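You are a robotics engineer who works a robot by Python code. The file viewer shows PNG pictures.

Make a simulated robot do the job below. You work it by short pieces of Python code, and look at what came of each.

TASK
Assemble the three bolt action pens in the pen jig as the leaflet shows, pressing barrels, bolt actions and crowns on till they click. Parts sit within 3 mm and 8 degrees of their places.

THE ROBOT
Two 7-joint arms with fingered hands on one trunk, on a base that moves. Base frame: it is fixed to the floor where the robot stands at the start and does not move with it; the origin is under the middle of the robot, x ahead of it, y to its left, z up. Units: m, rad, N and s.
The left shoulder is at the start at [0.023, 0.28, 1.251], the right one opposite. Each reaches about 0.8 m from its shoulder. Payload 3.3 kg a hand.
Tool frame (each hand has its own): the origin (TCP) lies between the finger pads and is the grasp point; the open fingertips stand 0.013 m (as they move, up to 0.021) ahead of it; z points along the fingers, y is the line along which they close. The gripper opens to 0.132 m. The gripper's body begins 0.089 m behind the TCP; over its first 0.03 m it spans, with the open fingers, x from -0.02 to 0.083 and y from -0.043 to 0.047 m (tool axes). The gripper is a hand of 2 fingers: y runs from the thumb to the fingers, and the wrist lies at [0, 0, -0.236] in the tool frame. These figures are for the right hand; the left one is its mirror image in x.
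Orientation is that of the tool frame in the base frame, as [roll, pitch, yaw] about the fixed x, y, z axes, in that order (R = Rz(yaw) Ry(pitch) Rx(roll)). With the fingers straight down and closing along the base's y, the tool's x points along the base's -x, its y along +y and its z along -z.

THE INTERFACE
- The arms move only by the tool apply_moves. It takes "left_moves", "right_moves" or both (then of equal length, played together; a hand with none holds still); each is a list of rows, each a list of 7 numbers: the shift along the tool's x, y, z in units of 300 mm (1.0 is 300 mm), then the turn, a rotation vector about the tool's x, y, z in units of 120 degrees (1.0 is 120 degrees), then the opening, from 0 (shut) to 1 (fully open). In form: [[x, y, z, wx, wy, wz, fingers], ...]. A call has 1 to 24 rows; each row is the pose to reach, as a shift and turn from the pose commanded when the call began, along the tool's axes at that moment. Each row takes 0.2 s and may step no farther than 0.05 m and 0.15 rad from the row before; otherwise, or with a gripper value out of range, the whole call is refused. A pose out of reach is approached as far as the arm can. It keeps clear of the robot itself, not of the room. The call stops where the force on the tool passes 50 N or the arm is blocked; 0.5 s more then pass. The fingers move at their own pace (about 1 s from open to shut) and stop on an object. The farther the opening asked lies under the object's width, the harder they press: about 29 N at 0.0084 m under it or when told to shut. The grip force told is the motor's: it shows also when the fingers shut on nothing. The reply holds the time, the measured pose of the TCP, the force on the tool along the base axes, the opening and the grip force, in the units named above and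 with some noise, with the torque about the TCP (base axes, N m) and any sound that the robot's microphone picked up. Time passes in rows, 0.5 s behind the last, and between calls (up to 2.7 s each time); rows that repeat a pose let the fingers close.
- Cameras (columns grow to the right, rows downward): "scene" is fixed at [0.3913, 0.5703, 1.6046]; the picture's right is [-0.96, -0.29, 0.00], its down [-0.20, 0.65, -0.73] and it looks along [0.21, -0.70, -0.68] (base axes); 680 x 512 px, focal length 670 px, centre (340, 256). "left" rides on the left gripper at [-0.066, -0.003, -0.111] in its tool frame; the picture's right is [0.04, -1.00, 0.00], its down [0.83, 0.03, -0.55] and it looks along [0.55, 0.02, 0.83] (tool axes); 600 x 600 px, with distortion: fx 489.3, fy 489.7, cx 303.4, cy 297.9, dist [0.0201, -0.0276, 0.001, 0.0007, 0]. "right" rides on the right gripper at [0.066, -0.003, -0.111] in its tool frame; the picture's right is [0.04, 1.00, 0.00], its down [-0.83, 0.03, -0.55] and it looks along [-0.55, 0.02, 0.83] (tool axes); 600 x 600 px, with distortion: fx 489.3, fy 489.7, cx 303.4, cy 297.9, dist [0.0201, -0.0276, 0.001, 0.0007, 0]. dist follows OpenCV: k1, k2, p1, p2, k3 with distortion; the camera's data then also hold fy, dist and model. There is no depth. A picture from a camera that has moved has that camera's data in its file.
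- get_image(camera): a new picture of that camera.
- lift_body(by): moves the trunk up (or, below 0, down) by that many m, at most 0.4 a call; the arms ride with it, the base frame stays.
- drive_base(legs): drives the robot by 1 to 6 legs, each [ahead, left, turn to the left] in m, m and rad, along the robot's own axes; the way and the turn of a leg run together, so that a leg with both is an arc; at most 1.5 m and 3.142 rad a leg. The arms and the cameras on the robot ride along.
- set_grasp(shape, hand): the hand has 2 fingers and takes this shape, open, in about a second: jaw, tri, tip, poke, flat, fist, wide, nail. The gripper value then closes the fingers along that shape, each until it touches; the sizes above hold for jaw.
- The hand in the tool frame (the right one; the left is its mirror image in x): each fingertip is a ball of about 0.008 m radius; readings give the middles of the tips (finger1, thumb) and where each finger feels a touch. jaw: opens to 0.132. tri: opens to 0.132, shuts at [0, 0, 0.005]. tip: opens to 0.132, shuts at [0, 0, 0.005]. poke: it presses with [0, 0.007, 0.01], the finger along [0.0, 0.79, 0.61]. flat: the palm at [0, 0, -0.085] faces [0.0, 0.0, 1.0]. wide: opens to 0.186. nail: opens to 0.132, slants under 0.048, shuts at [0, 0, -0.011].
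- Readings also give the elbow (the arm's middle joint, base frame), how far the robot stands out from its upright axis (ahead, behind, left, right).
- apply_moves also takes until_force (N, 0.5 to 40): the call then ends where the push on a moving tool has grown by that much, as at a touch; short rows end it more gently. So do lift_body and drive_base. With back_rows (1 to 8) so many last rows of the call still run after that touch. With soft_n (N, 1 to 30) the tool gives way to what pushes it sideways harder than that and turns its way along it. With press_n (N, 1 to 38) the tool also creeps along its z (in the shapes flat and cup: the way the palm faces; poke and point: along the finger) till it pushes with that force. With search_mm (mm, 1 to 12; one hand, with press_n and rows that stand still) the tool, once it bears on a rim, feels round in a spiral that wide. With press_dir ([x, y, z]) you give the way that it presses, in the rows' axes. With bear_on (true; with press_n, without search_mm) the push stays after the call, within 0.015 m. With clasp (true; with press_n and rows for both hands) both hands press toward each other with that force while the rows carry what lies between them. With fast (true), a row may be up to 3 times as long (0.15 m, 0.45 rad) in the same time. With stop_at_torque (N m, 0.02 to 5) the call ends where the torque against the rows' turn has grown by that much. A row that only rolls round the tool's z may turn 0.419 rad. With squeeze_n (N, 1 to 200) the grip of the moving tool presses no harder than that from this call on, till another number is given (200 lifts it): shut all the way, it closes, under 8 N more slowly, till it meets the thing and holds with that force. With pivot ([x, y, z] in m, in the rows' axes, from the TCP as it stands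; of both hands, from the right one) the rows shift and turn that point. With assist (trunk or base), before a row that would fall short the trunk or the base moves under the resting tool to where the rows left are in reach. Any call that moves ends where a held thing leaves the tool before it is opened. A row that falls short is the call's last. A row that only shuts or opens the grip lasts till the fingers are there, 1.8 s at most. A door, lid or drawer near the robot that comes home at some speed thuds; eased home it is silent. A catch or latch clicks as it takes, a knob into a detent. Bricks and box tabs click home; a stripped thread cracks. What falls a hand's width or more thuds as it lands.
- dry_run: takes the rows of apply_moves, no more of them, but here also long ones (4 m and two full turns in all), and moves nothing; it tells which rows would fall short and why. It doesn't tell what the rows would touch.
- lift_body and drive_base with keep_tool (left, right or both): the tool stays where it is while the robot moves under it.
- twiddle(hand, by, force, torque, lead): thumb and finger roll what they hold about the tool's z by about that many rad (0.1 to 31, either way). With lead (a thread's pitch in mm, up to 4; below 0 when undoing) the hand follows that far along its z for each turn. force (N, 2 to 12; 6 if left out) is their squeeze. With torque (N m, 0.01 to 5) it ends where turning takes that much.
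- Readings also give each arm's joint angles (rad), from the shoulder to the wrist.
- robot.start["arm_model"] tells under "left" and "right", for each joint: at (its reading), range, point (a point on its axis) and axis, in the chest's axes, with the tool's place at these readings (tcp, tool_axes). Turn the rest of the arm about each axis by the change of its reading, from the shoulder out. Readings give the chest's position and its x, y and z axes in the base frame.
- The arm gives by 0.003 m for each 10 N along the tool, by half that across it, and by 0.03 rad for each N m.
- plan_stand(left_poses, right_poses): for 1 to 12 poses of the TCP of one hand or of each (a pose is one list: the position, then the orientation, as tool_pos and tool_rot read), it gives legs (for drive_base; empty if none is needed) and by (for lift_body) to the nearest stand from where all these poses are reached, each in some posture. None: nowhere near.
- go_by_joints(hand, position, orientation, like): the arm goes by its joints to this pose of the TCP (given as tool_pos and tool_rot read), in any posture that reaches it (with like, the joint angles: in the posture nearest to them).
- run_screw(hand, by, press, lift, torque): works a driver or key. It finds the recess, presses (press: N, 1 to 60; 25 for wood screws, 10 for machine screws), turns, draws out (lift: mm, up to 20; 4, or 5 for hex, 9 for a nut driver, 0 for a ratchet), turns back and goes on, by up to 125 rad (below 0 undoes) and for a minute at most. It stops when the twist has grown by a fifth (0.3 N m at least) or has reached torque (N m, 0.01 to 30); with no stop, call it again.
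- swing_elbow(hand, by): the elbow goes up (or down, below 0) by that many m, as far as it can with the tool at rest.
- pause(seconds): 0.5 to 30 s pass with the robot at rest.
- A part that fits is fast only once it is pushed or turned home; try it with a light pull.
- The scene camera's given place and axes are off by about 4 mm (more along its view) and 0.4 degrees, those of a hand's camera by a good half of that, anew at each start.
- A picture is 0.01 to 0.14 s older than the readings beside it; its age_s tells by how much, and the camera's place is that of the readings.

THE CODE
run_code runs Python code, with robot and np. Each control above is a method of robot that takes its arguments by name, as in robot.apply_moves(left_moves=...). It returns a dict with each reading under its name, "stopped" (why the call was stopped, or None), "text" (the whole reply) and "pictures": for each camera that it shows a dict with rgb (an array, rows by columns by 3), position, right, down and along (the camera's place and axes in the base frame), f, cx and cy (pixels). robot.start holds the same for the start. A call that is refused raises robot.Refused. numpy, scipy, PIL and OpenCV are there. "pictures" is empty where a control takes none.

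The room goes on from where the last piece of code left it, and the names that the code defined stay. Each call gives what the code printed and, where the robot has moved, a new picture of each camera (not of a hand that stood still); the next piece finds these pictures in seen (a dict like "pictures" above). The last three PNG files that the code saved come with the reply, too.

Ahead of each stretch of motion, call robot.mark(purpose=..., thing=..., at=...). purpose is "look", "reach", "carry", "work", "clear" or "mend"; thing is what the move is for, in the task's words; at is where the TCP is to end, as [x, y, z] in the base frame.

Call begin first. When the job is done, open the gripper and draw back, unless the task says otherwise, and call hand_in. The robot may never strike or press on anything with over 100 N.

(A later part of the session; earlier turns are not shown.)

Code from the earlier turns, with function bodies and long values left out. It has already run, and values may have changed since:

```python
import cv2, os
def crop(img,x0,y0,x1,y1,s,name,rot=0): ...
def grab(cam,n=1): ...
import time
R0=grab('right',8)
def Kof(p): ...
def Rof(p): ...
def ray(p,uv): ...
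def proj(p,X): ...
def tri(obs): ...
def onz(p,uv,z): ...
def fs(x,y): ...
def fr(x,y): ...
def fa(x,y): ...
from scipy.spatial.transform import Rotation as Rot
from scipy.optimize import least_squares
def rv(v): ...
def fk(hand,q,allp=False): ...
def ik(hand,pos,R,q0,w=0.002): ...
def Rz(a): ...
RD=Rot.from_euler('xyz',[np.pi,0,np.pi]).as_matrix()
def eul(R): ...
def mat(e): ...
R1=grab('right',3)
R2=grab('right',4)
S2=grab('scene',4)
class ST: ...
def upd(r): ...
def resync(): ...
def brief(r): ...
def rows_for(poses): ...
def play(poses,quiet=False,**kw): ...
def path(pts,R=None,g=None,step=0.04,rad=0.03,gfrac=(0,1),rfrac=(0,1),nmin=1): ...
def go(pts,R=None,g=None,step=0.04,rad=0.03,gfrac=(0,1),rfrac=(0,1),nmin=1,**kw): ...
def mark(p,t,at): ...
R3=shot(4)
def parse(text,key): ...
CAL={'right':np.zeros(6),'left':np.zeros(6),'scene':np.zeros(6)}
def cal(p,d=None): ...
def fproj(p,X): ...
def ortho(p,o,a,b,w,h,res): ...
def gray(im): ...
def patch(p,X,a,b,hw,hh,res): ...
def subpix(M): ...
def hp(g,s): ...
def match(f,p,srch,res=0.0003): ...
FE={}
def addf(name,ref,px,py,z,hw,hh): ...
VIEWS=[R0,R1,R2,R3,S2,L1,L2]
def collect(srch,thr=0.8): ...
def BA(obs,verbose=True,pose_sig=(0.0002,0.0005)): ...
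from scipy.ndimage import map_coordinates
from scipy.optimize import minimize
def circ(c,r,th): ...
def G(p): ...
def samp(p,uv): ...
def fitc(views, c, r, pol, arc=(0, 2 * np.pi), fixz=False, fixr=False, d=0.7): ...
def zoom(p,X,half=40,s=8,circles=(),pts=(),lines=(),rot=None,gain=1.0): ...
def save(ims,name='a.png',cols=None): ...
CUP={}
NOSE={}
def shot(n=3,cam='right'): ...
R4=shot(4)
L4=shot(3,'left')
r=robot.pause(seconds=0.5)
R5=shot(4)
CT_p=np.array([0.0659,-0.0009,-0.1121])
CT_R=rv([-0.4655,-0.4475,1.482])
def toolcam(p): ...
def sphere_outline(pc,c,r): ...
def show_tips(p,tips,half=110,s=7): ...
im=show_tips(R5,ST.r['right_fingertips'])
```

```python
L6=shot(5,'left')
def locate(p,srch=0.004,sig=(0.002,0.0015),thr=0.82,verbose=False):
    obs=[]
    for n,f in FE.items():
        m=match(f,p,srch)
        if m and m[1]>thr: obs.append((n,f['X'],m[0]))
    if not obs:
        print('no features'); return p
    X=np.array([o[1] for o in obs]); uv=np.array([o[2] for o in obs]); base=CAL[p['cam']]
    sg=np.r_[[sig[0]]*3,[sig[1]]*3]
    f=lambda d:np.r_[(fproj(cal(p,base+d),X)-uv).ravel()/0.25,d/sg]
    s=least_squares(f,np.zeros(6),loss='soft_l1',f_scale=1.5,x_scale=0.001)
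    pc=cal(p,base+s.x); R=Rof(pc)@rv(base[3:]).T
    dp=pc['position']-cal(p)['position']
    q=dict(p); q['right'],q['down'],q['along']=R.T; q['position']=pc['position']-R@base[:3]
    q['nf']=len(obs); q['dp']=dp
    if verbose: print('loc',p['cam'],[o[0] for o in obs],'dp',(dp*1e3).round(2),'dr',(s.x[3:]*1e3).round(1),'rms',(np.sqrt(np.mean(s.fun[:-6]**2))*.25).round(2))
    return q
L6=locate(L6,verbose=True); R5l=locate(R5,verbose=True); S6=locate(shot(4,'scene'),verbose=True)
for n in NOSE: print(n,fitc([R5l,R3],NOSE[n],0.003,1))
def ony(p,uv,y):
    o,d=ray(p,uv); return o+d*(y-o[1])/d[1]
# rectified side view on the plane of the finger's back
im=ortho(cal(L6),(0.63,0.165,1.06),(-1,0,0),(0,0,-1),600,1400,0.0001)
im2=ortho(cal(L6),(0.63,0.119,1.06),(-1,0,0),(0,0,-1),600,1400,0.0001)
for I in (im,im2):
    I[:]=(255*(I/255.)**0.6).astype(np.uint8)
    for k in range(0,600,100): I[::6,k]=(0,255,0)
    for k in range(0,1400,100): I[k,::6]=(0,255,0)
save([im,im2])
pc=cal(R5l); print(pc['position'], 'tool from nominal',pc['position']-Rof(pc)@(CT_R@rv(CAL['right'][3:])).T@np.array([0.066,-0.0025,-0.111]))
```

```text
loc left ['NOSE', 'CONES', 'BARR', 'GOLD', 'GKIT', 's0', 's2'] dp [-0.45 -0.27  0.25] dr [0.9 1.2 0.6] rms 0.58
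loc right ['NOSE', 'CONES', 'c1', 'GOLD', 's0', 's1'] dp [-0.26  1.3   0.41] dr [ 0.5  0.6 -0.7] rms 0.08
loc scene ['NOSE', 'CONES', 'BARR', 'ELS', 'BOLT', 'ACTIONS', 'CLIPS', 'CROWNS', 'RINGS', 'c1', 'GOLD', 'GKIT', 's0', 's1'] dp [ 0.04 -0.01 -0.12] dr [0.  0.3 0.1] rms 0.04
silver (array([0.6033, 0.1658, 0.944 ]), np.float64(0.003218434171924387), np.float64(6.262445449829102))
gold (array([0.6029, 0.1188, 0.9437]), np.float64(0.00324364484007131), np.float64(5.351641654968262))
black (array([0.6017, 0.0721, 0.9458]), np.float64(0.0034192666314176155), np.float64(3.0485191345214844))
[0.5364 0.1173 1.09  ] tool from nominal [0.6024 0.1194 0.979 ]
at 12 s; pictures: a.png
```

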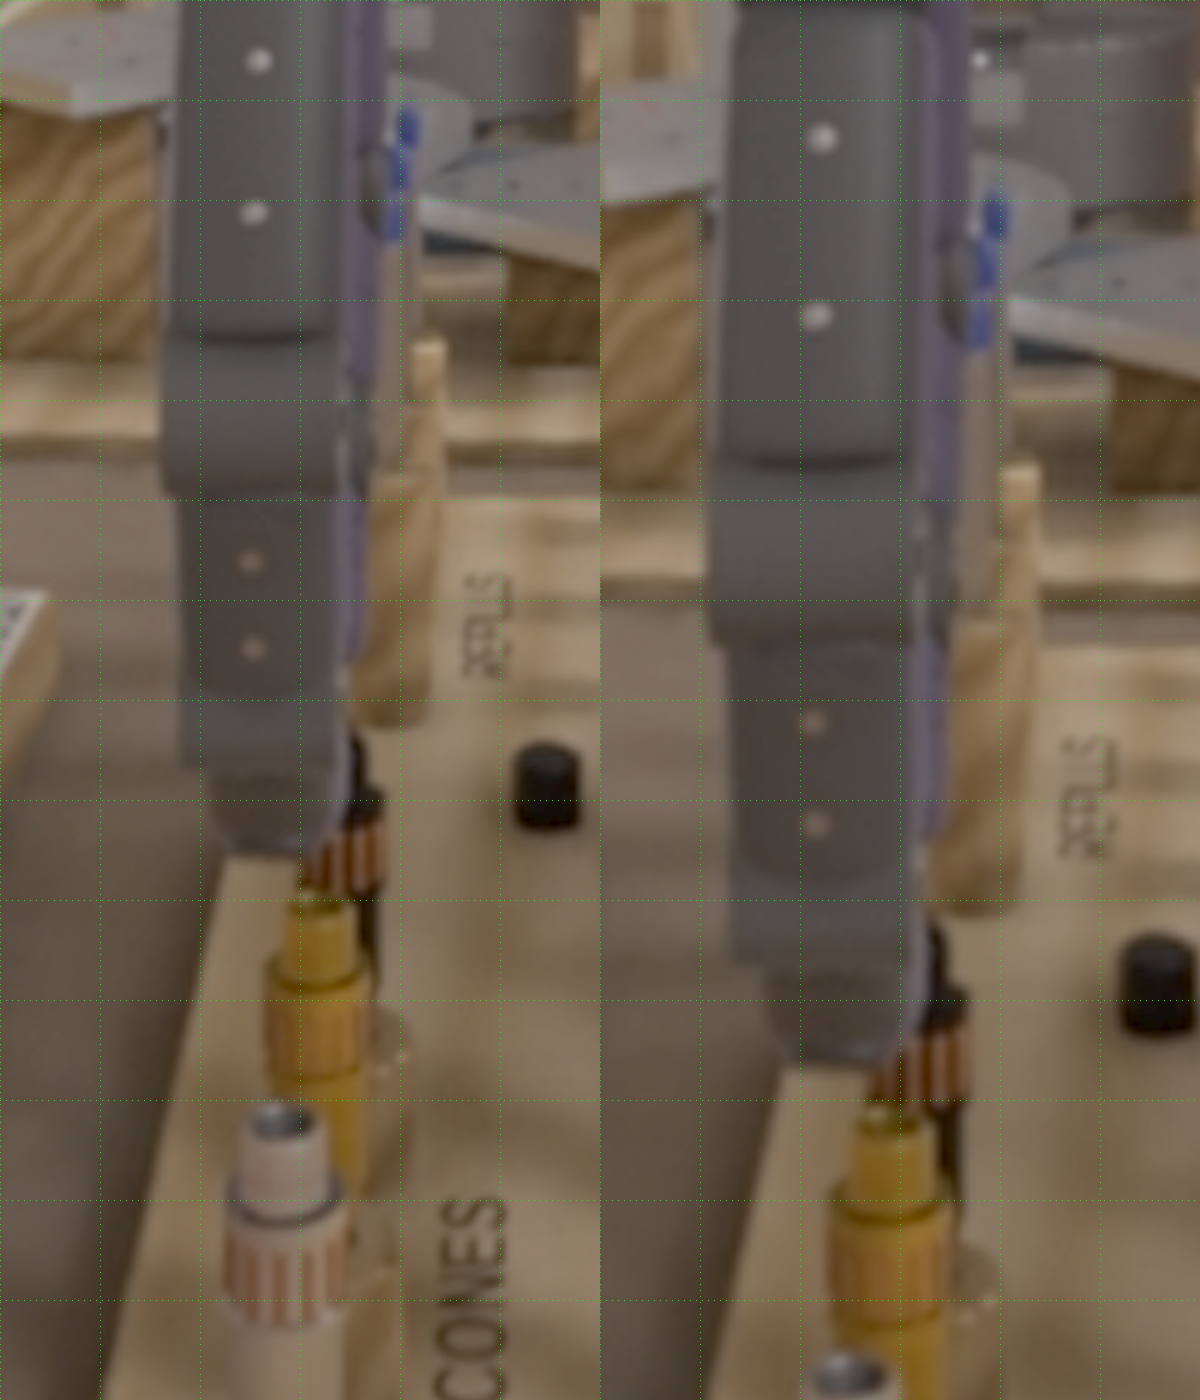

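```python
def locate(p,srch=0.004,sig=(0.002,0.0012),thr=0.82,verbose=False):
    obs=[]
    for n,f in FE.items():
        m=match(f,p,srch)
        if m and m[1]>thr: obs.append((n,f['X'],m[0]))
    base=CAL[p['cam']]; sg=np.r_[[sig[0]]*3,[sig[1]]*3]
    while obs:
        X=np.array([o[1] for o in obs]); uv=np.array([o[2] for o in obs])
        f=lambda d:np.r_[(fproj(cal(p,base+d),X)-uv).ravel()/0.25,d/sg]
        s=least_squares(f,np.zeros(6),loss='soft_l1',f_scale=1.5,x_scale=0.001)
        e=np.linalg.norm(s.fun[:-6].reshape(-1,2),axis=1)*.25
        if e.max()<0.8: break
        obs.pop(int(e.argmax()))
    if not obs:
        print('no features'); q=dict(p); q['nf']=0; return q
    pc=cal(p,base+s.x); R=Rof(pc)@rv(base[3:]).T
    dp=pc['position']-cal(p)['position']
    q=dict(p); q['right'],q['down'],q['along']=R.T; q['position']=pc['position']-R@base[:3]
    q['nf']=len(obs); q['dp']=dp
    if verbose: print('loc',p['cam'],[o[0] for o in obs],'dp',(dp*1e3).round(2),'dr',(s.x[3:]*1e3).round(1),'rms',np.sqrt(np.mean(e**2)).round(2))
    return q
CTp=np.array([0.0678,-0.0025,-0.1122]); CTR=CT_R@rv(CAL['right'][3:])
def tool_of(p):
    pc=cal(p); R=Rof(pc)@CTR.T; return pc['position']-R@CTp,R
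def toolcam(p):
    q=dict(p); R=CTR@rv(CAL['right'][3:]).T; q['position']=CTp-R@CAL['right'][:3]; q['right'],q['down'],q['along']=R.T; return q
def onx(p,uv,x):
    o,d=ray(p,uv); return o+d*(x-o[0])/d[0]
tc=cal(toolcam(R5))
for uv,x in [((168,273),0.009),((30,345),0.0105),((459,274),0.009),((563,363),0.0105)]: print(onx(tc,uv,x))
L6=locate(shot(5,'left'),verbose=True)
print(tool_of(R5l))
I=ortho(cal(L6),(0.63,0.165,1.06),(-1,0,0),(0,0,-1),600,1400,0.0001); g=gray(I)
from scipy.ndimage import center_of_mass
for (u,v) in [(253,561),(253,648),(253,212),(258,60)]:
    w=cv2.GaussianBlur(g,(0,0),5)[v-25:v+26,u-25:u+26]; j,i=np.unravel_index(w.argmax(),w.shape); print(u-25+i,v-25+j)
for v in (1160,1260):
    pr=g[v-10:v+10].mean(0); d=np.gradient(cv2.GaussianBlur(pr[None],(0,0),3)[0]); print(v,200+d[200:280].argmax(),300+d[300:380].argmin())
im=show_tips(R5,ST.r['right_fingertips']); save([im[400:1200]])
```

```text
[ 0.009  -0.0312 -0.0158]
[ 0.0105 -0.0489 -0.0444]
[ 0.009   0.037  -0.0117]
[ 0.0105  0.0468 -0.0448]
loc left ['NOSE', 'CONES', 'BARR', 'GOLD', 'GKIT', 's0'] dp [-0.02  0.05 -0.  ] dr [-0.  -0.1  0.2] rms 0.04
(array([0.6042, 0.1194, 0.9778]), array([[-1.    , -0.0012, -0.    ],
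       [-0.0012,  1.    , -0.0037],
       [ 0.    , -0.0037, -1.    ]]))
250 562
253 649
254 212
259 60
1160 241 325
1260 258 324
at 12 s; pictures: a.png
```

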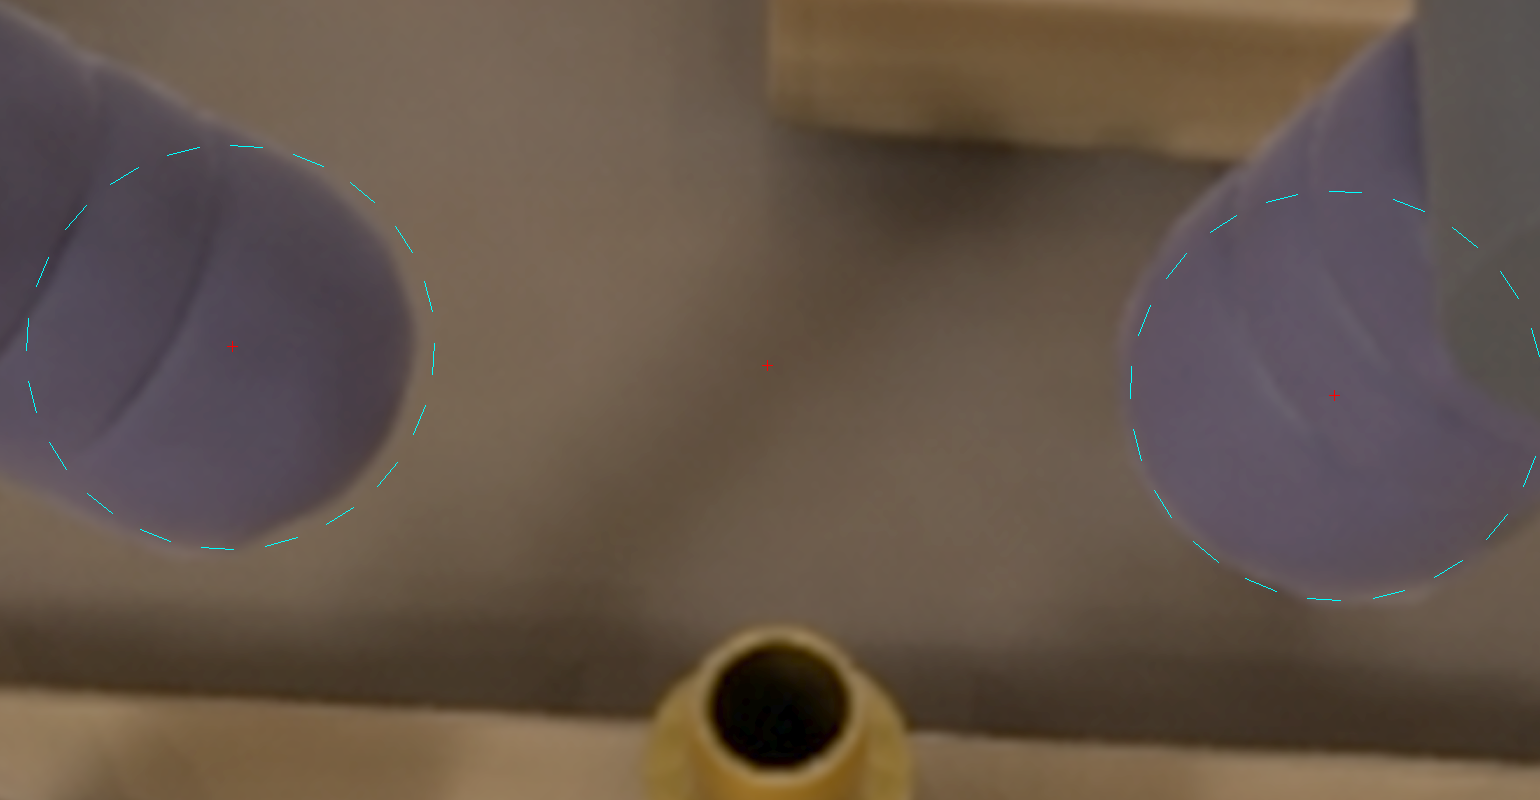

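```python
PSI=np.radians(-35); RW=Rz(PSI)@RD
def sync(n=3,verbose=True,rot=False):
    p=locate(shot(n),verbose=verbose); t,R=tool_of(p)
    if verbose: print(' true tcp',t,'vs cmd mm',((t-ST.cp)*1e3).round(2),'rot err',(Rot.from_matrix(R@ST.cR.T).as_rotvec()*1e3).round(1))
    if p['nf']>=2:
        ST.cp=t.copy()
        if rot: ST.cR=R
    ST.P=p; return p
p=sync(rot=True)
mark('reach','gold nose cone',[0.6013,0.1189,0.9425])
go([(0.6013,0.1189,0.9425)],R=RW,g=0.17,rfrac=(0,0.8),nmin=7)
p=sync(); Lp=locate(shot(3,'left'),verbose=True)
print(fitc([p,Lp],(0.6013,0.1189,0.947),0.003,1), fitc([p],(0.6013,0.1189,0.947),0.003,1,fixz=True))
def axis(c,z0,z1): return [(np.r_[c[:2],z0],np.r_[c[:2],z1])]
save([zoom(p,ST.cp,100,4,pts=[ST.cp],lines=axis(ST.cp,0.9,0.95),gain=1.4),zoom(Lp,ST.cp,50,8,pts=[ST.cp],lines=axis(ST.cp,0.9,0.95),gain=1.4)])
```

```text
loc right ['NOSE', 'CONES', 'c1', 'GOLD', 's0', 's1'] dp [-0.3   1.35  0.41] dr [ 0.3  0.4 -0.7] rms 0.13
 true tcp [0.6042 0.1195 0.9778] vs cmd mm [2.16 0.45 2.83] rot err [-3.9 -0.2  1.1]
t 13.5 pos [0.5997 0.1199 0.9417] err mm [-1.6  1.  -0.8] tilt/yaw [ 0.002 -0.001 -0.615] F [-0.4, -0.4, 0.3] T [0.01, 0.02, 0.0] w 0.0226 gf 0.1 stop None ['right_fingertips: [[0.0004, 0.0184, 0.0049], [0.0004, -0.0195, 0.005]]', "right joints allow a turn about the tool's z of: [1.047, -5.411]"]
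loc right ['NOSE', 'CONES', 'GOLD', 'GKIT', 'SILV', 'SKIT', 's0', 's1'] dp [-0.74  2.21  0.2 ] dr [-0.3  0.1 -0.8] rms 0.11
 true tcp [0.6006 0.1208 0.9419] vs cmd mm [-0.68  1.87 -0.63] rot err [ 1.6 -2.  -3.4]
loc left ['NOSE', 'CONES', 'BARR', 'c2', 'GOLD', 'GKIT', 's0'] dp [0.01 0.   0.05] dr [ 0.  -0.1  0.1] rms 0.04
(array([0.6016, 0.1183, 0.9467]), np.float64(0.0032154898313359204), np.float64(3.789961576461792)) (array([0.6015, 0.1184, 0.947 ]), np.float64(0.0032250074981076187), np.float64(5.936540603637695))
at 13 s; pictures: scene, right, a.png
```

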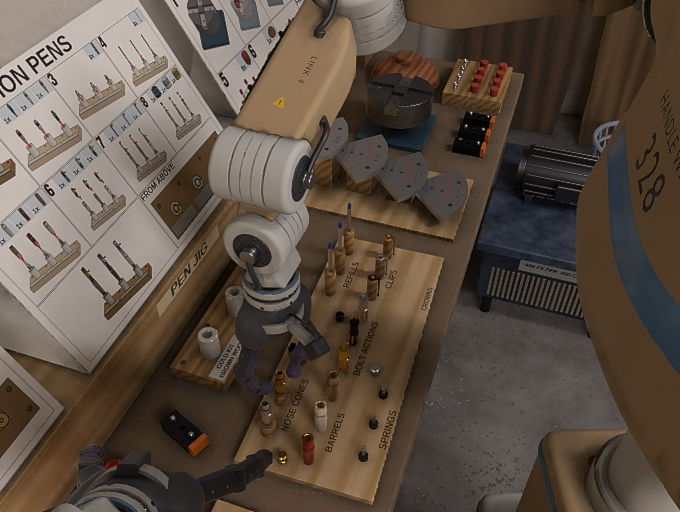

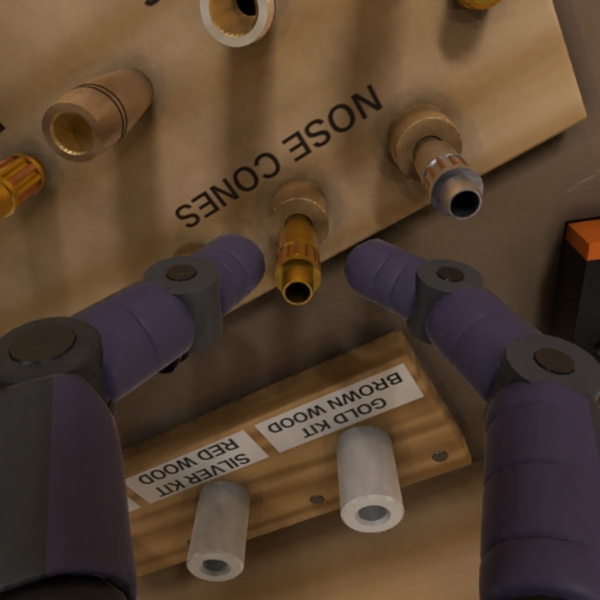

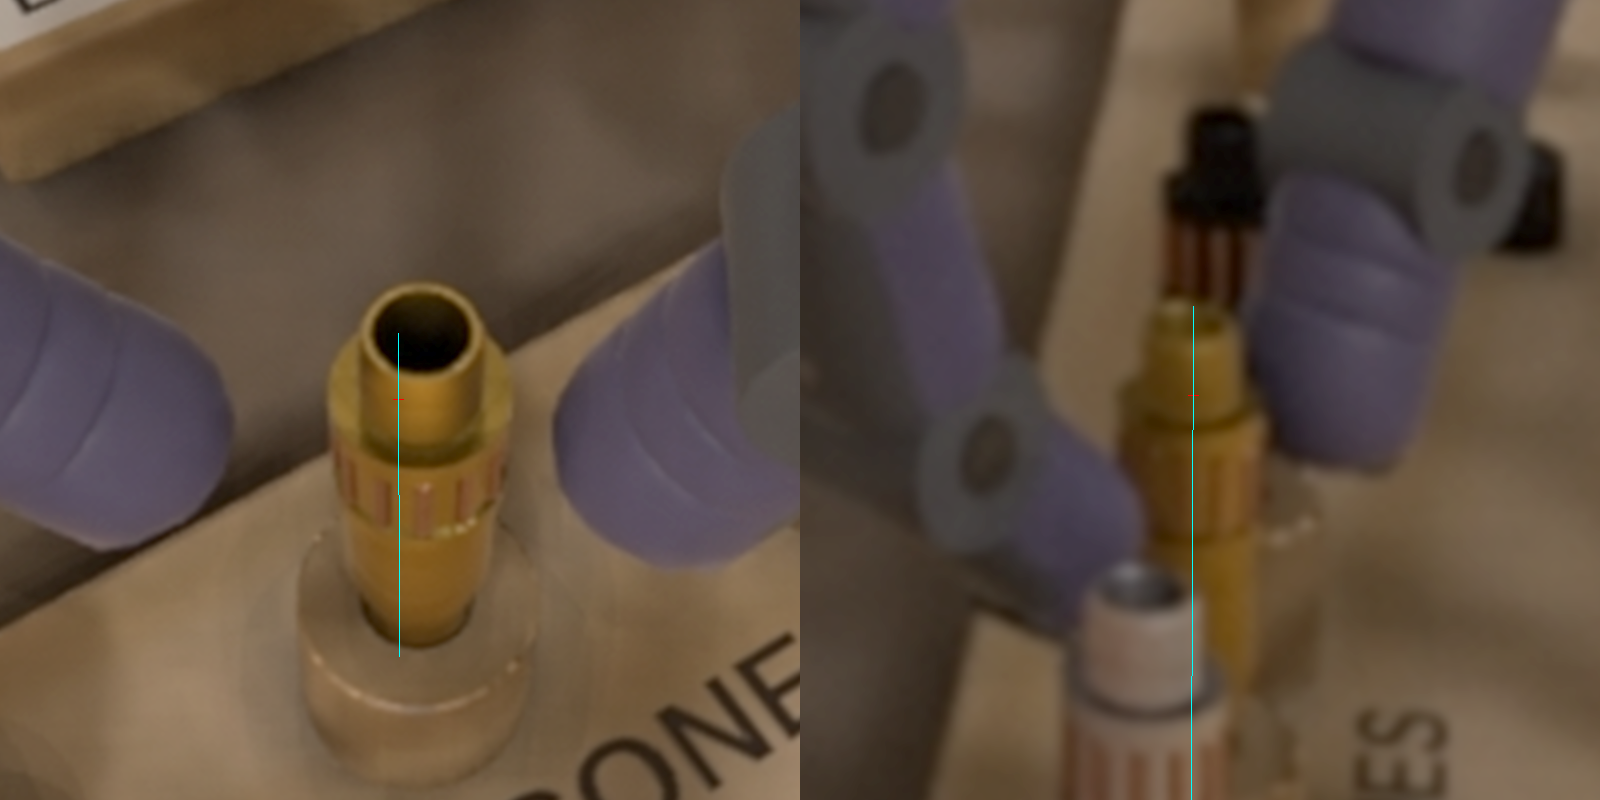

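```python
tgt=np.array([0.6015,0.1184,0.942])
go([tgt],nmin=2)
p=sync()
save([zoom(p,ST.cp,100,4,pts=[ST.cp],lines=axis(ST.cp,0.9,0.95),gain=1.4)])
```

```text
t 14.0 pos [0.6016 0.1171 0.9411] err mm [ 0.1 -1.3 -0.9] tilt/yaw [ 0.002 -0.001 -0.615] F [0.2, 0.3, 0.5] T [0.0, 0.01, 0.02] w 0.0226 gf 0.0 stop None ['right_fingertips: [[0.0004, 0.0184, 0.0049], [0.0004, -0.0195, 0.005]]', "right joints allow a turn about the tool's z of: [1.047, -5.411]"]
loc right ['NOSE', 'CONES', 'GOLD', 'GKIT', 'SILV', 'SKIT', 's0', 's1'] dp [-0.99  2.88 -0.45] dr [ 0.1 -0.7  0.1] rms 0.07
 true tcp [0.6017 0.1185 0.9413] vs cmd mm [ 0.23  0.15 -0.74] rot err [ 2.1 -3.2 -2.5]
at 14 s; pictures: scene, a.png
```

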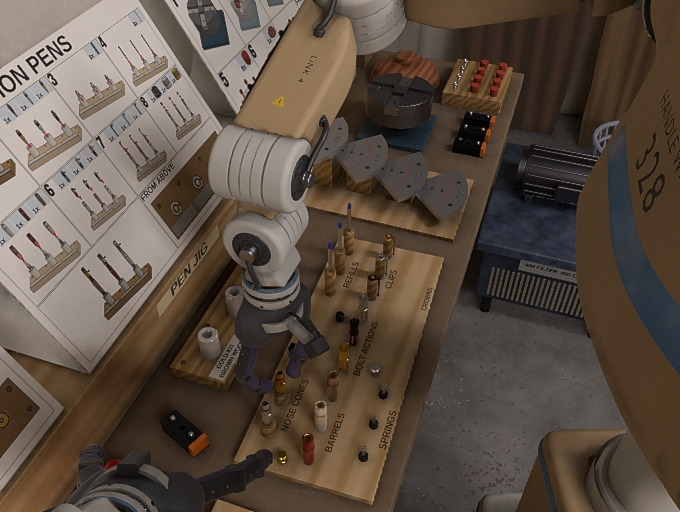

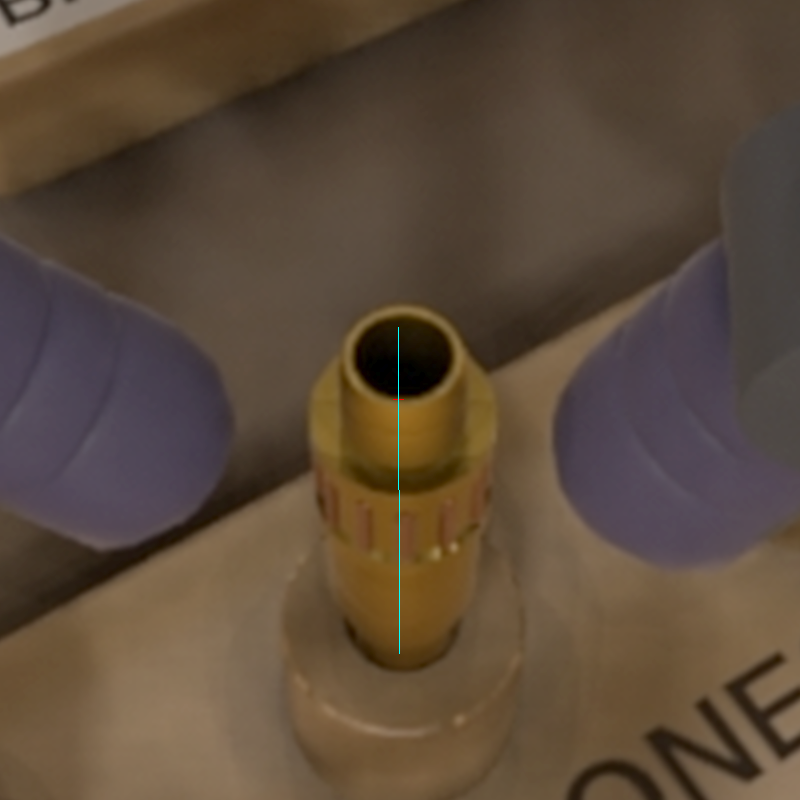

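```python
def grip(w,sq=10,via=None,**kw):
    poses=[]
    if via: poses=[(ST.cp,ST.cR,v/0.132) for v in via]
    poses.append((ST.cp,ST.cR,max(w,0)/0.132))
    return play(poses,squeeze_n=sq,**kw)
r=grip(0,10,via=[0.018,0.014])
print(r['text'])
p=sync()
print(fitc([p],(0.6015,0.1184,0.947),0.003,1,fixz=True))
save([zoom(p,ST.cp,100,4,pts=[ST.cp],lines=axis(ST.cp,0.9,0.95),gain=1.4)])
```

```text
t 15.5 pos [0.6016 0.1171 0.9411] err mm [-0.1 -1.4 -0.2] tilt/yaw [ 0.002 -0.001 -0.615] F [-0.4, 0.2, 0.3] T [0.0, 0.01, -0.01] w 0.0144 gf 10.3 stop None ['right_mean force: [-0.09, 0.07, 0.19]', 'right_fingertips: [[-0.0001, 0.0104, 0.0029], [-0.0002, -0.0124, 0.0028]]', 'right_touch: [[-0.0001, 0.0048, 0.0034], [0.0002, -0.0071, 0.0026]]', "right joints allow a turn about the tool's z of: [1.047, -5.411]"]
time_s: 15.5
left_tool_pos: [0.6123, 0.3165, 1.0739]
left_tool_rot: [3.134, -0.822, -1.3]
left_wrist_force: [0.0, 0.4, 0.1]
left_mean force: [0.13, -0.02, 0.05]
left_torque: [0.0, 0.02, 0.01]
left_width: 0.1322
left_gripper_force: 0.1
left_shape: jaw
left_fingertips: [[0.0005, 0.0733, 0.0047], [0.0003, -0.0747, 0.0049]]
left_joint angles: [1.333, 0.361, -1.546, 1.136, -0.855, 0.431, -0.764]
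left_elbow: [0.3505, 0.5746, 1.331]
right_tool_pos: [0.6016, 0.1171, 0.9411]
right_tool_rot: [3.14, 0.001, 2.527]
right_wrist_force: [-0.4, 0.2, 0.3]
right_mean force: [-0.09, 0.07, 0.19]
right_torque: [0.0, 0.01, -0.01]
right_width: 0.0144
right_gripper_force: 10.3
right_shape: jaw
right_fingertips: [[-0.0001, 0.0104, 0.0029], [-0.0002, -0.0124, 0.0028]]
right_touch: [[-0.0001, 0.0048, 0.0034], [0.0002, -0.0071, 0.0026]]
right_joint angles: [1.463, 0.166, -2.077, 1.34, -1.033, 0.002, 2.115]
right_elbow: [0.5556, -0.0536, 1.3531]
right joints allow a turn about the tool's z of: [1.047, -5.411]
trunk travel left (down, up): [-0.678, 0.083]
robot x, y, heading: [0.1723, 0.1496, 0.298]
stands out: [0.557, 0.312, 0.422, 0.376]
chest position: [0.1781, 0.1494, 1.3948]
chest axes: [[0.9565, 0.2917, -0.0057], [-0.2917, 0.9565, -0.0003], [0.0053, 0.0019, 1.0]]
loc right ['NOSE', 'CONES', 'GOLD', 'GKIT', 'SILV', 's0', 's1'] dp [-0.97  2.79 -0.45] dr [ 0.2 -0.5 -0. ] rms 0.07
 true tcp [0.6018 0.1185 0.9412] vs cmd mm [ 0.05 -0.07 -0.09] rot err [ 2.1 -3.3 -2.1]
(array([0.6014, 0.1182, 0.947 ]), np.float64(0.0032572309548971013), np.float64(5.848621845245361))
at 16 s; pictures: scene, right, a.png
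```

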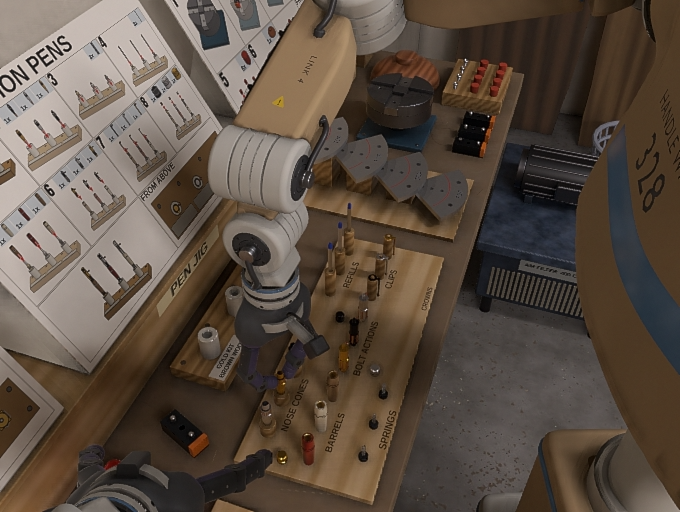

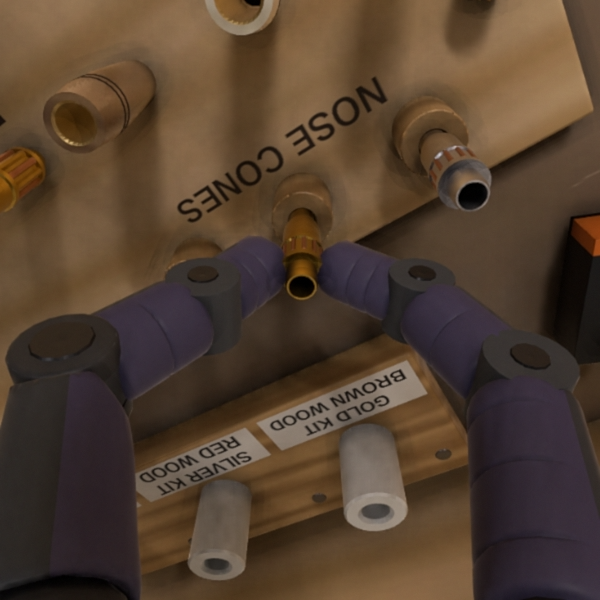

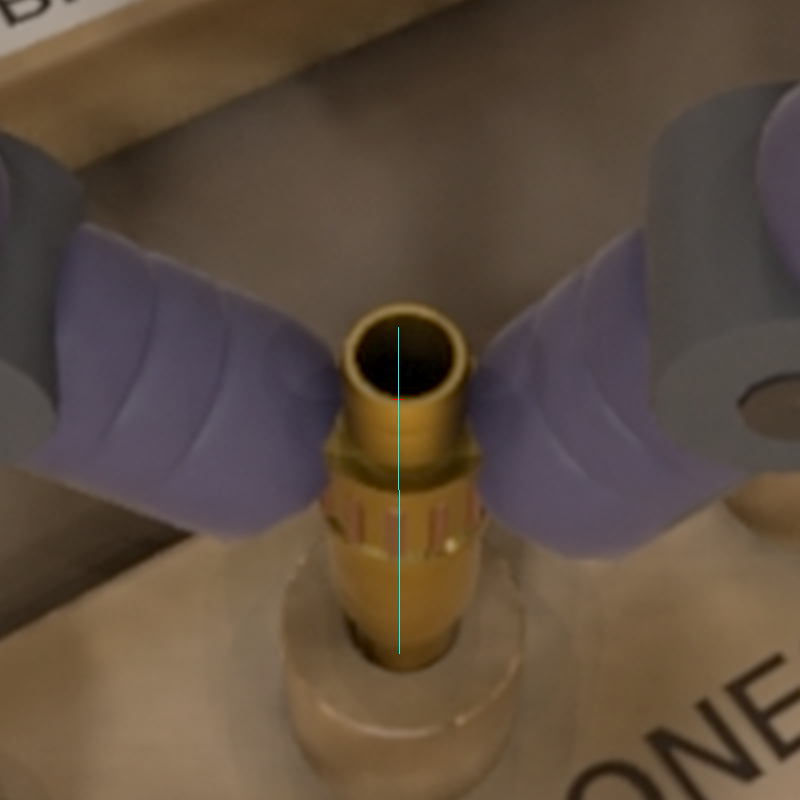

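```python
def C3(p):
    if 'c3' not in p: p['c3']=[cv2.GaussianBlur(p['rgb'][...,k].astype(np.float32),(0,0),0.5) for k in range(3)]
    return p['c3']
def samp3(p,uv): return np.stack([map_coordinates(c,[uv[...,1],uv[...,0]],order=1,mode='nearest') for c in C3(p)],-1)
def sil(pc,c,a,s,r):
    A=c+np.outer(s,a); h=pc['position']-A; h-=np.outer(h@a,a); D=np.linalg.norm(h,axis=1)[:,None]; h/=D; t=np.cross(a,h); r=np.reshape(r,(-1,1))
    return [A+r*r/D*h+sg*r*np.sqrt(1-(r/D)**2)*t for sg in(1,-1)],t
def fitcyl(views,c,segs,tilt=False,fitr=True,a0=(0,0,1),d=0.8,span=1.5,prior=0.0,tsig=0.03):
    # segs: per view list of (s0,s1,r0,r1), s along the axis from c
    c=np.array(c,float); a0=np.array(a0,float); pcs=[cal(p) for p in views]
    if not isinstance(segs[0],list): segs=[segs]*len(views)
    SS=[(np.concatenate([np.linspace(g[0],g[1],max(4,int(abs(g[1]-g[0])/0.0006))) for g in sg]),np.concatenate([np.linspace(g[2],g[3],max(4,int(abs(g[1]-g[0])/0.0006))) for g in sg])) for sg in segs]
    def unpack(x):
        a=a0+(np.array([x[3],x[4],0])*0.03 if tilt else 0); return c+np.array([x[0],x[1],0])*1e-3,a/np.linalg.norm(a),(x[2]*1e-3*0.5 if fitr else 0)
    def cost(x,dd):
        cc_,a,dr=unpack(x); tot=0
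        for p,pc,(s,r) in zip(views,pcs,SS):
            Ps,t=sil(pc,cc_,a,s,r+dr)
            for Pp in Ps:
                u=fproj(pc,Pp); tg=fproj(pc,Pp+a*1e-4)-u; n=np.stack([tg[:,1],-tg[:,0]],-1); n/=np.linalg.norm(n,axis=1)[:,None]
                gd=np.linalg.norm(samp3(p,u+dd*n)-samp3(p,u-dd*n),axis=1)
                tot+=np.mean(np.sqrt(gd+1))
        return -tot+(prior+1e-3)*(x[0]**2+x[1]**2)+0.02*x[2]**2+0.01*(x[3]**2+x[4]**2)*(0.03/tsig)**2
    best=None
    for sx in (-span,0,span):
        for sy in (-span,0,span):
            x=np.array([sx,sy,0,0,0.]); 
            if span==0 and best is not None: break
            s=minimize(cost,x,args=(1.8,),method='Nelder-Mead',options=dict(initial_simplex=x+np.vstack([np.zeros(5),np.eye(5)*0.5]),xatol=0.05,fatol=1e-2,maxfev=120))
            if best is None or s.fun<best.fun: best=s
    x=best.x
    s=minimize(cost,x,args=(d,),method='Nelder-Mead',options=dict(initial_simplex=x+np.vstack([np.zeros(5),np.eye(5)*0.2]),xatol=0.01,fatol=1e-4,maxfev=600))
    return (*unpack(s.x),-s.fun/len(views)/2)
def sillines(p,c,a,segs,dr=0):
    out=[]
    for s0,s1,r0,r1 in segs:
        Ps,_=sil(cal(p),np.array(c),np.array(a,float),np.array([s0,s1]),np.array([r0,r1])+dr); out+=[(Q[0],Q[1]) for Q in Ps]
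    return out
R6=p; R0l=locate(R0); R1l=locate(R1); R2l=locate(R2); R3l=locate(R3); S6=locate(S2)
sg=[(-0.028,-0.003,0.013,0.013)]
t=time.time()
for n,vs,c0 in [('gold',[R6,R5l,R3l,L6,R0l],(0.7154,0.0807,0.935)),('silver',[R6,R3l,L6,R0l],(0.712,0.0006,0.935)),('black',[R0l,R2l,L6,S6],(0.7085,-0.0795,0.935))]:
    o=fitcyl(vs,c0,sg,span=0); print(n,o); CUP[n]=o[0]
print(time.time()-t)
save([zoom(q,CUP[n]-[0,0,.012],h,int(300/h),circles=[(CUP[n],.013),(CUP[n],.0075),(CUP[n]-[0,0,.002],.0057)],lines=sillines(q,CUP[n],(0,0,1),sg),gain=1.3) for q,n,h in [(R6,'gold',60),(R6,'silver',60),(L6,'gold',37),(L6,'black',37),(R0l,'black',30),(S6,'black',25)]],cols=3)
```

```text
gold (array([0.7156, 0.0802, 0.935 ]), array([0., 0., 1.]), np.float64(5.30758123656676e-05), np.float64(6.88513503329064))
silver (array([0.7121, 0.0003, 0.935 ]), array([0., 0., 1.]), np.float64(4.9334874172286234e-05), np.float64(6.644050250963785))
black (array([ 0.7083, -0.0796,  0.935 ]), array([0., 0., 1.]), np.float64(-0.00025115307222704536), np.float64(6.790012976921215))
1.9316883087158203
at 16 s; pictures: a.png
```

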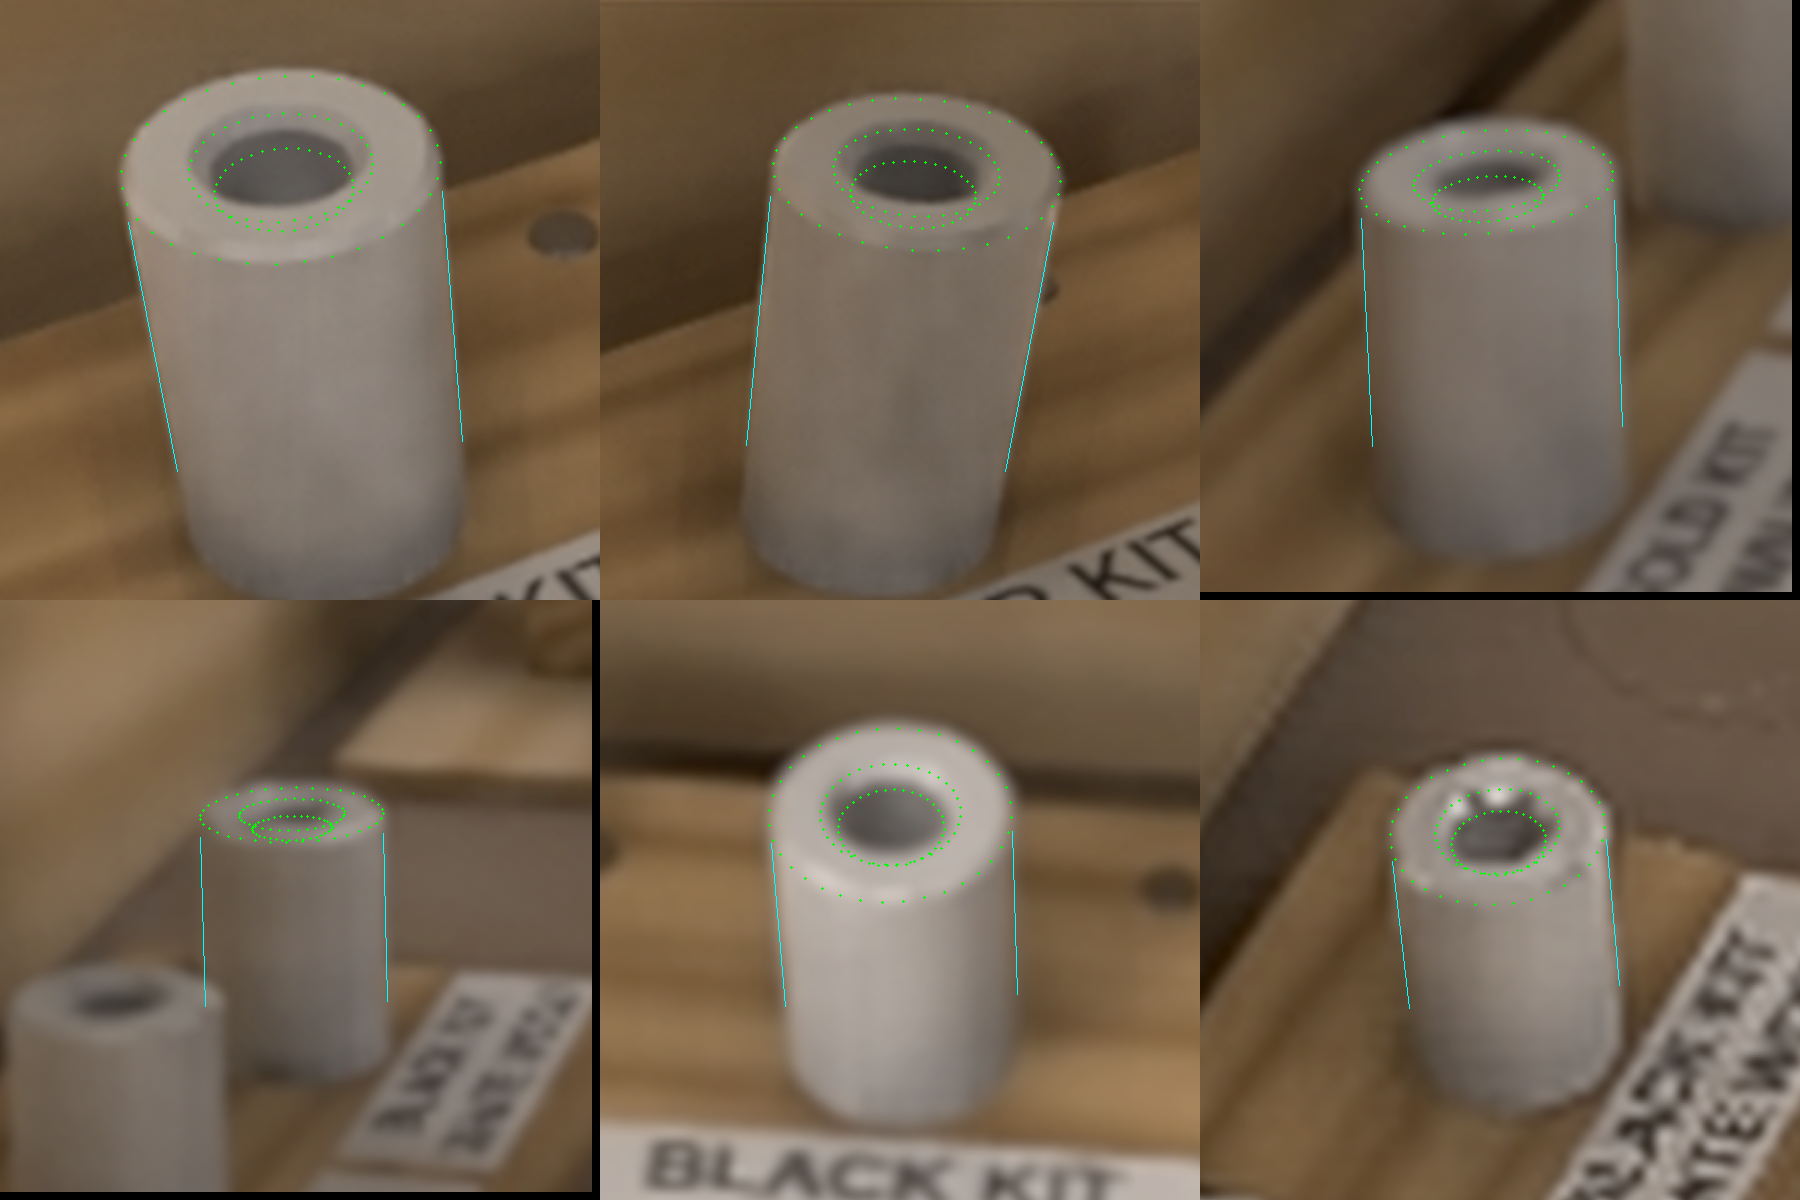

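```python
CUP={'gold':np.array([0.7156,0.0802,0.9365]),'silver':np.array([0.7121,0.0003,0.9365]),'black':np.array([0.7085,-0.0796,0.9365])}
def at(c,z): return np.array([c[0],c[1],z])
off=np.array([-0.0004,-0.0003,0])
c=CUP['gold']-off
mark('carry','gold nose cone',at(c,0.952))
go([at(ST.cp,1.005),at(c,1.005),at(c,0.995)],rad=0.035,nmin=9)
p=sync(); Lp=locate(shot(3,'left'),verbose=True)
save([zoom(p,ST.cp-[0,0,.03],100,4,pts=[ST.cp],lines=axis(CUP['gold'],0.9365,1.0),gain=1.4),zoom(Lp,ST.cp-[0,0,.025],50,8,pts=[ST.cp],lines=axis(CUP['gold'],0.9365,1.0),gain=1.4)])
```

```text
t 18.7 pos [0.7151 0.0774 0.9957] err mm [-0.9 -3.1  0.7] tilt/yaw [ 0.006 -0.002 -0.613] F [-0.5, 0.1, 0.2] T [-0.05, -0.02, 0.02] w 0.0142 gf 10.1 stop None ['right_fingertips: [[-0.0001, 0.0104, 0.0029], [-0.0002, -0.0124, 0.0028]]', 'right_touch: [[-0.0003, 0.0044, 0.0026], [-0.0001, -0.0069, 0.0029]]', "right joints allow a turn about the tool's z of: [1.92, -5.061]"]
loc right ['GOLD', 'GKIT', 'SILV', 'SKIT', 's0'] dp [ 0.9   2.22 -0.88] dr [ 0.   0.3 -0. ] rms 0.04
 true tcp [0.7156 0.0794 0.9963] vs cmd mm [-0.41 -1.15  1.26] rot err [ 3.2 -4.4 -1.7]
loc left ['NOSE', 'CONES', 'BARR', 'c2', 'GOLD', 'GKIT', 'BLACK', 's0'] dp [-0.08 -0.05  0.03] dr [0.1 0.1 0.1] rms 0.06
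at 19 s; pictures: scene, right, a.png
```

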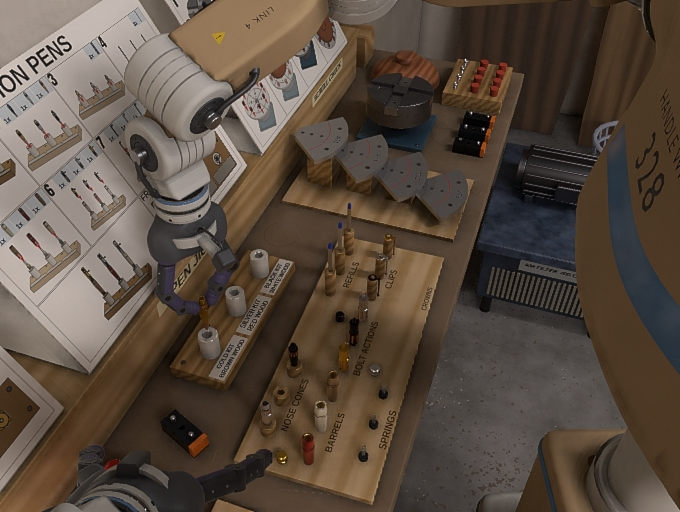

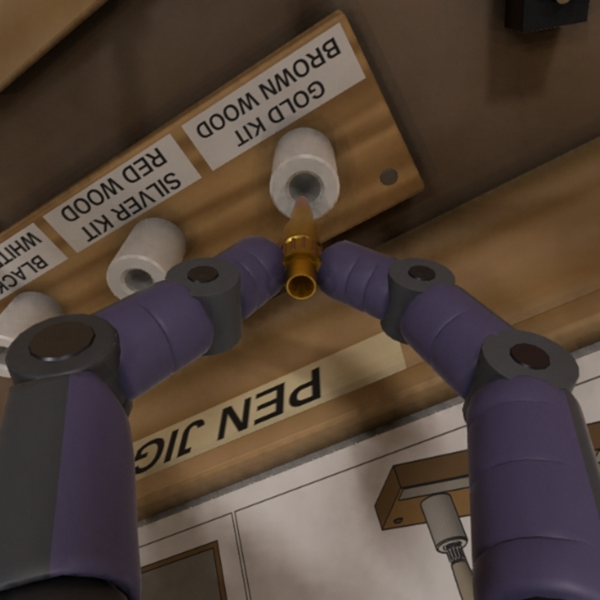

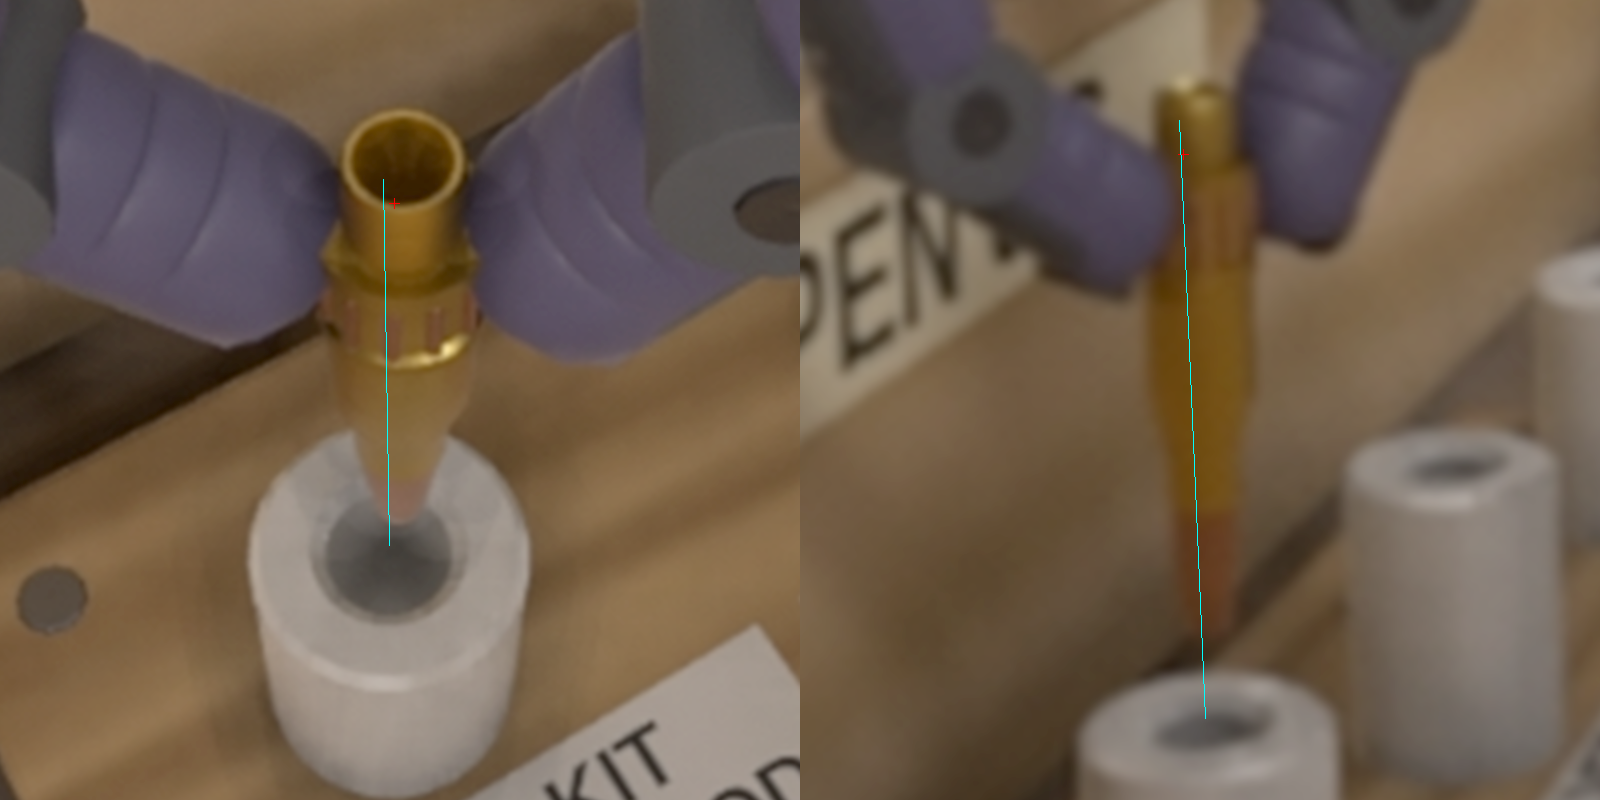

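```python
ztop=ST.cp[2]+0.0058
o1=fitc([p,Lp],at(ST.cp,ztop),0.0032,1); print(o1)
sgN=[(-0.029,-0.019,0.0055,0.0055),(-0.006,-0.001,0.004,0.004)]
o=fitcyl([p,Lp],at(ST.cp,ztop),sgN,tilt=True,span=1.0); print(o)
o2=fitcyl([p,Lp],at(ST.cp,ztop),sgN,tilt=False,span=1.0); print(o2)
save([zoom(q,ST.cp-[0,0,.025],h,s_,pts=[o[0]-o[1]*0.056],lines=sillines(q,o[0],o[1],sgN,o[2]),gain=1.4) for q,h,s_ in [(p,100,4),(Lp,50,8)]])
```

```text
(array([0.7165, 0.0781, 0.9992]), np.float64(0.0033464891521461384), np.float64(2.9742844104766846))
(array([0.7153, 0.0793, 1.0021]), array([ 0.0271, -0.0273,  0.9993]), np.float64(-0.0005527039530162337), np.float64(4.669974871977411))
(array([0.7149, 0.0797, 1.0021]), array([0., 0., 1.]), np.float64(-0.0006584784014681631), np.float64(4.603279157431379))
at 19 s; pictures: a.png
```

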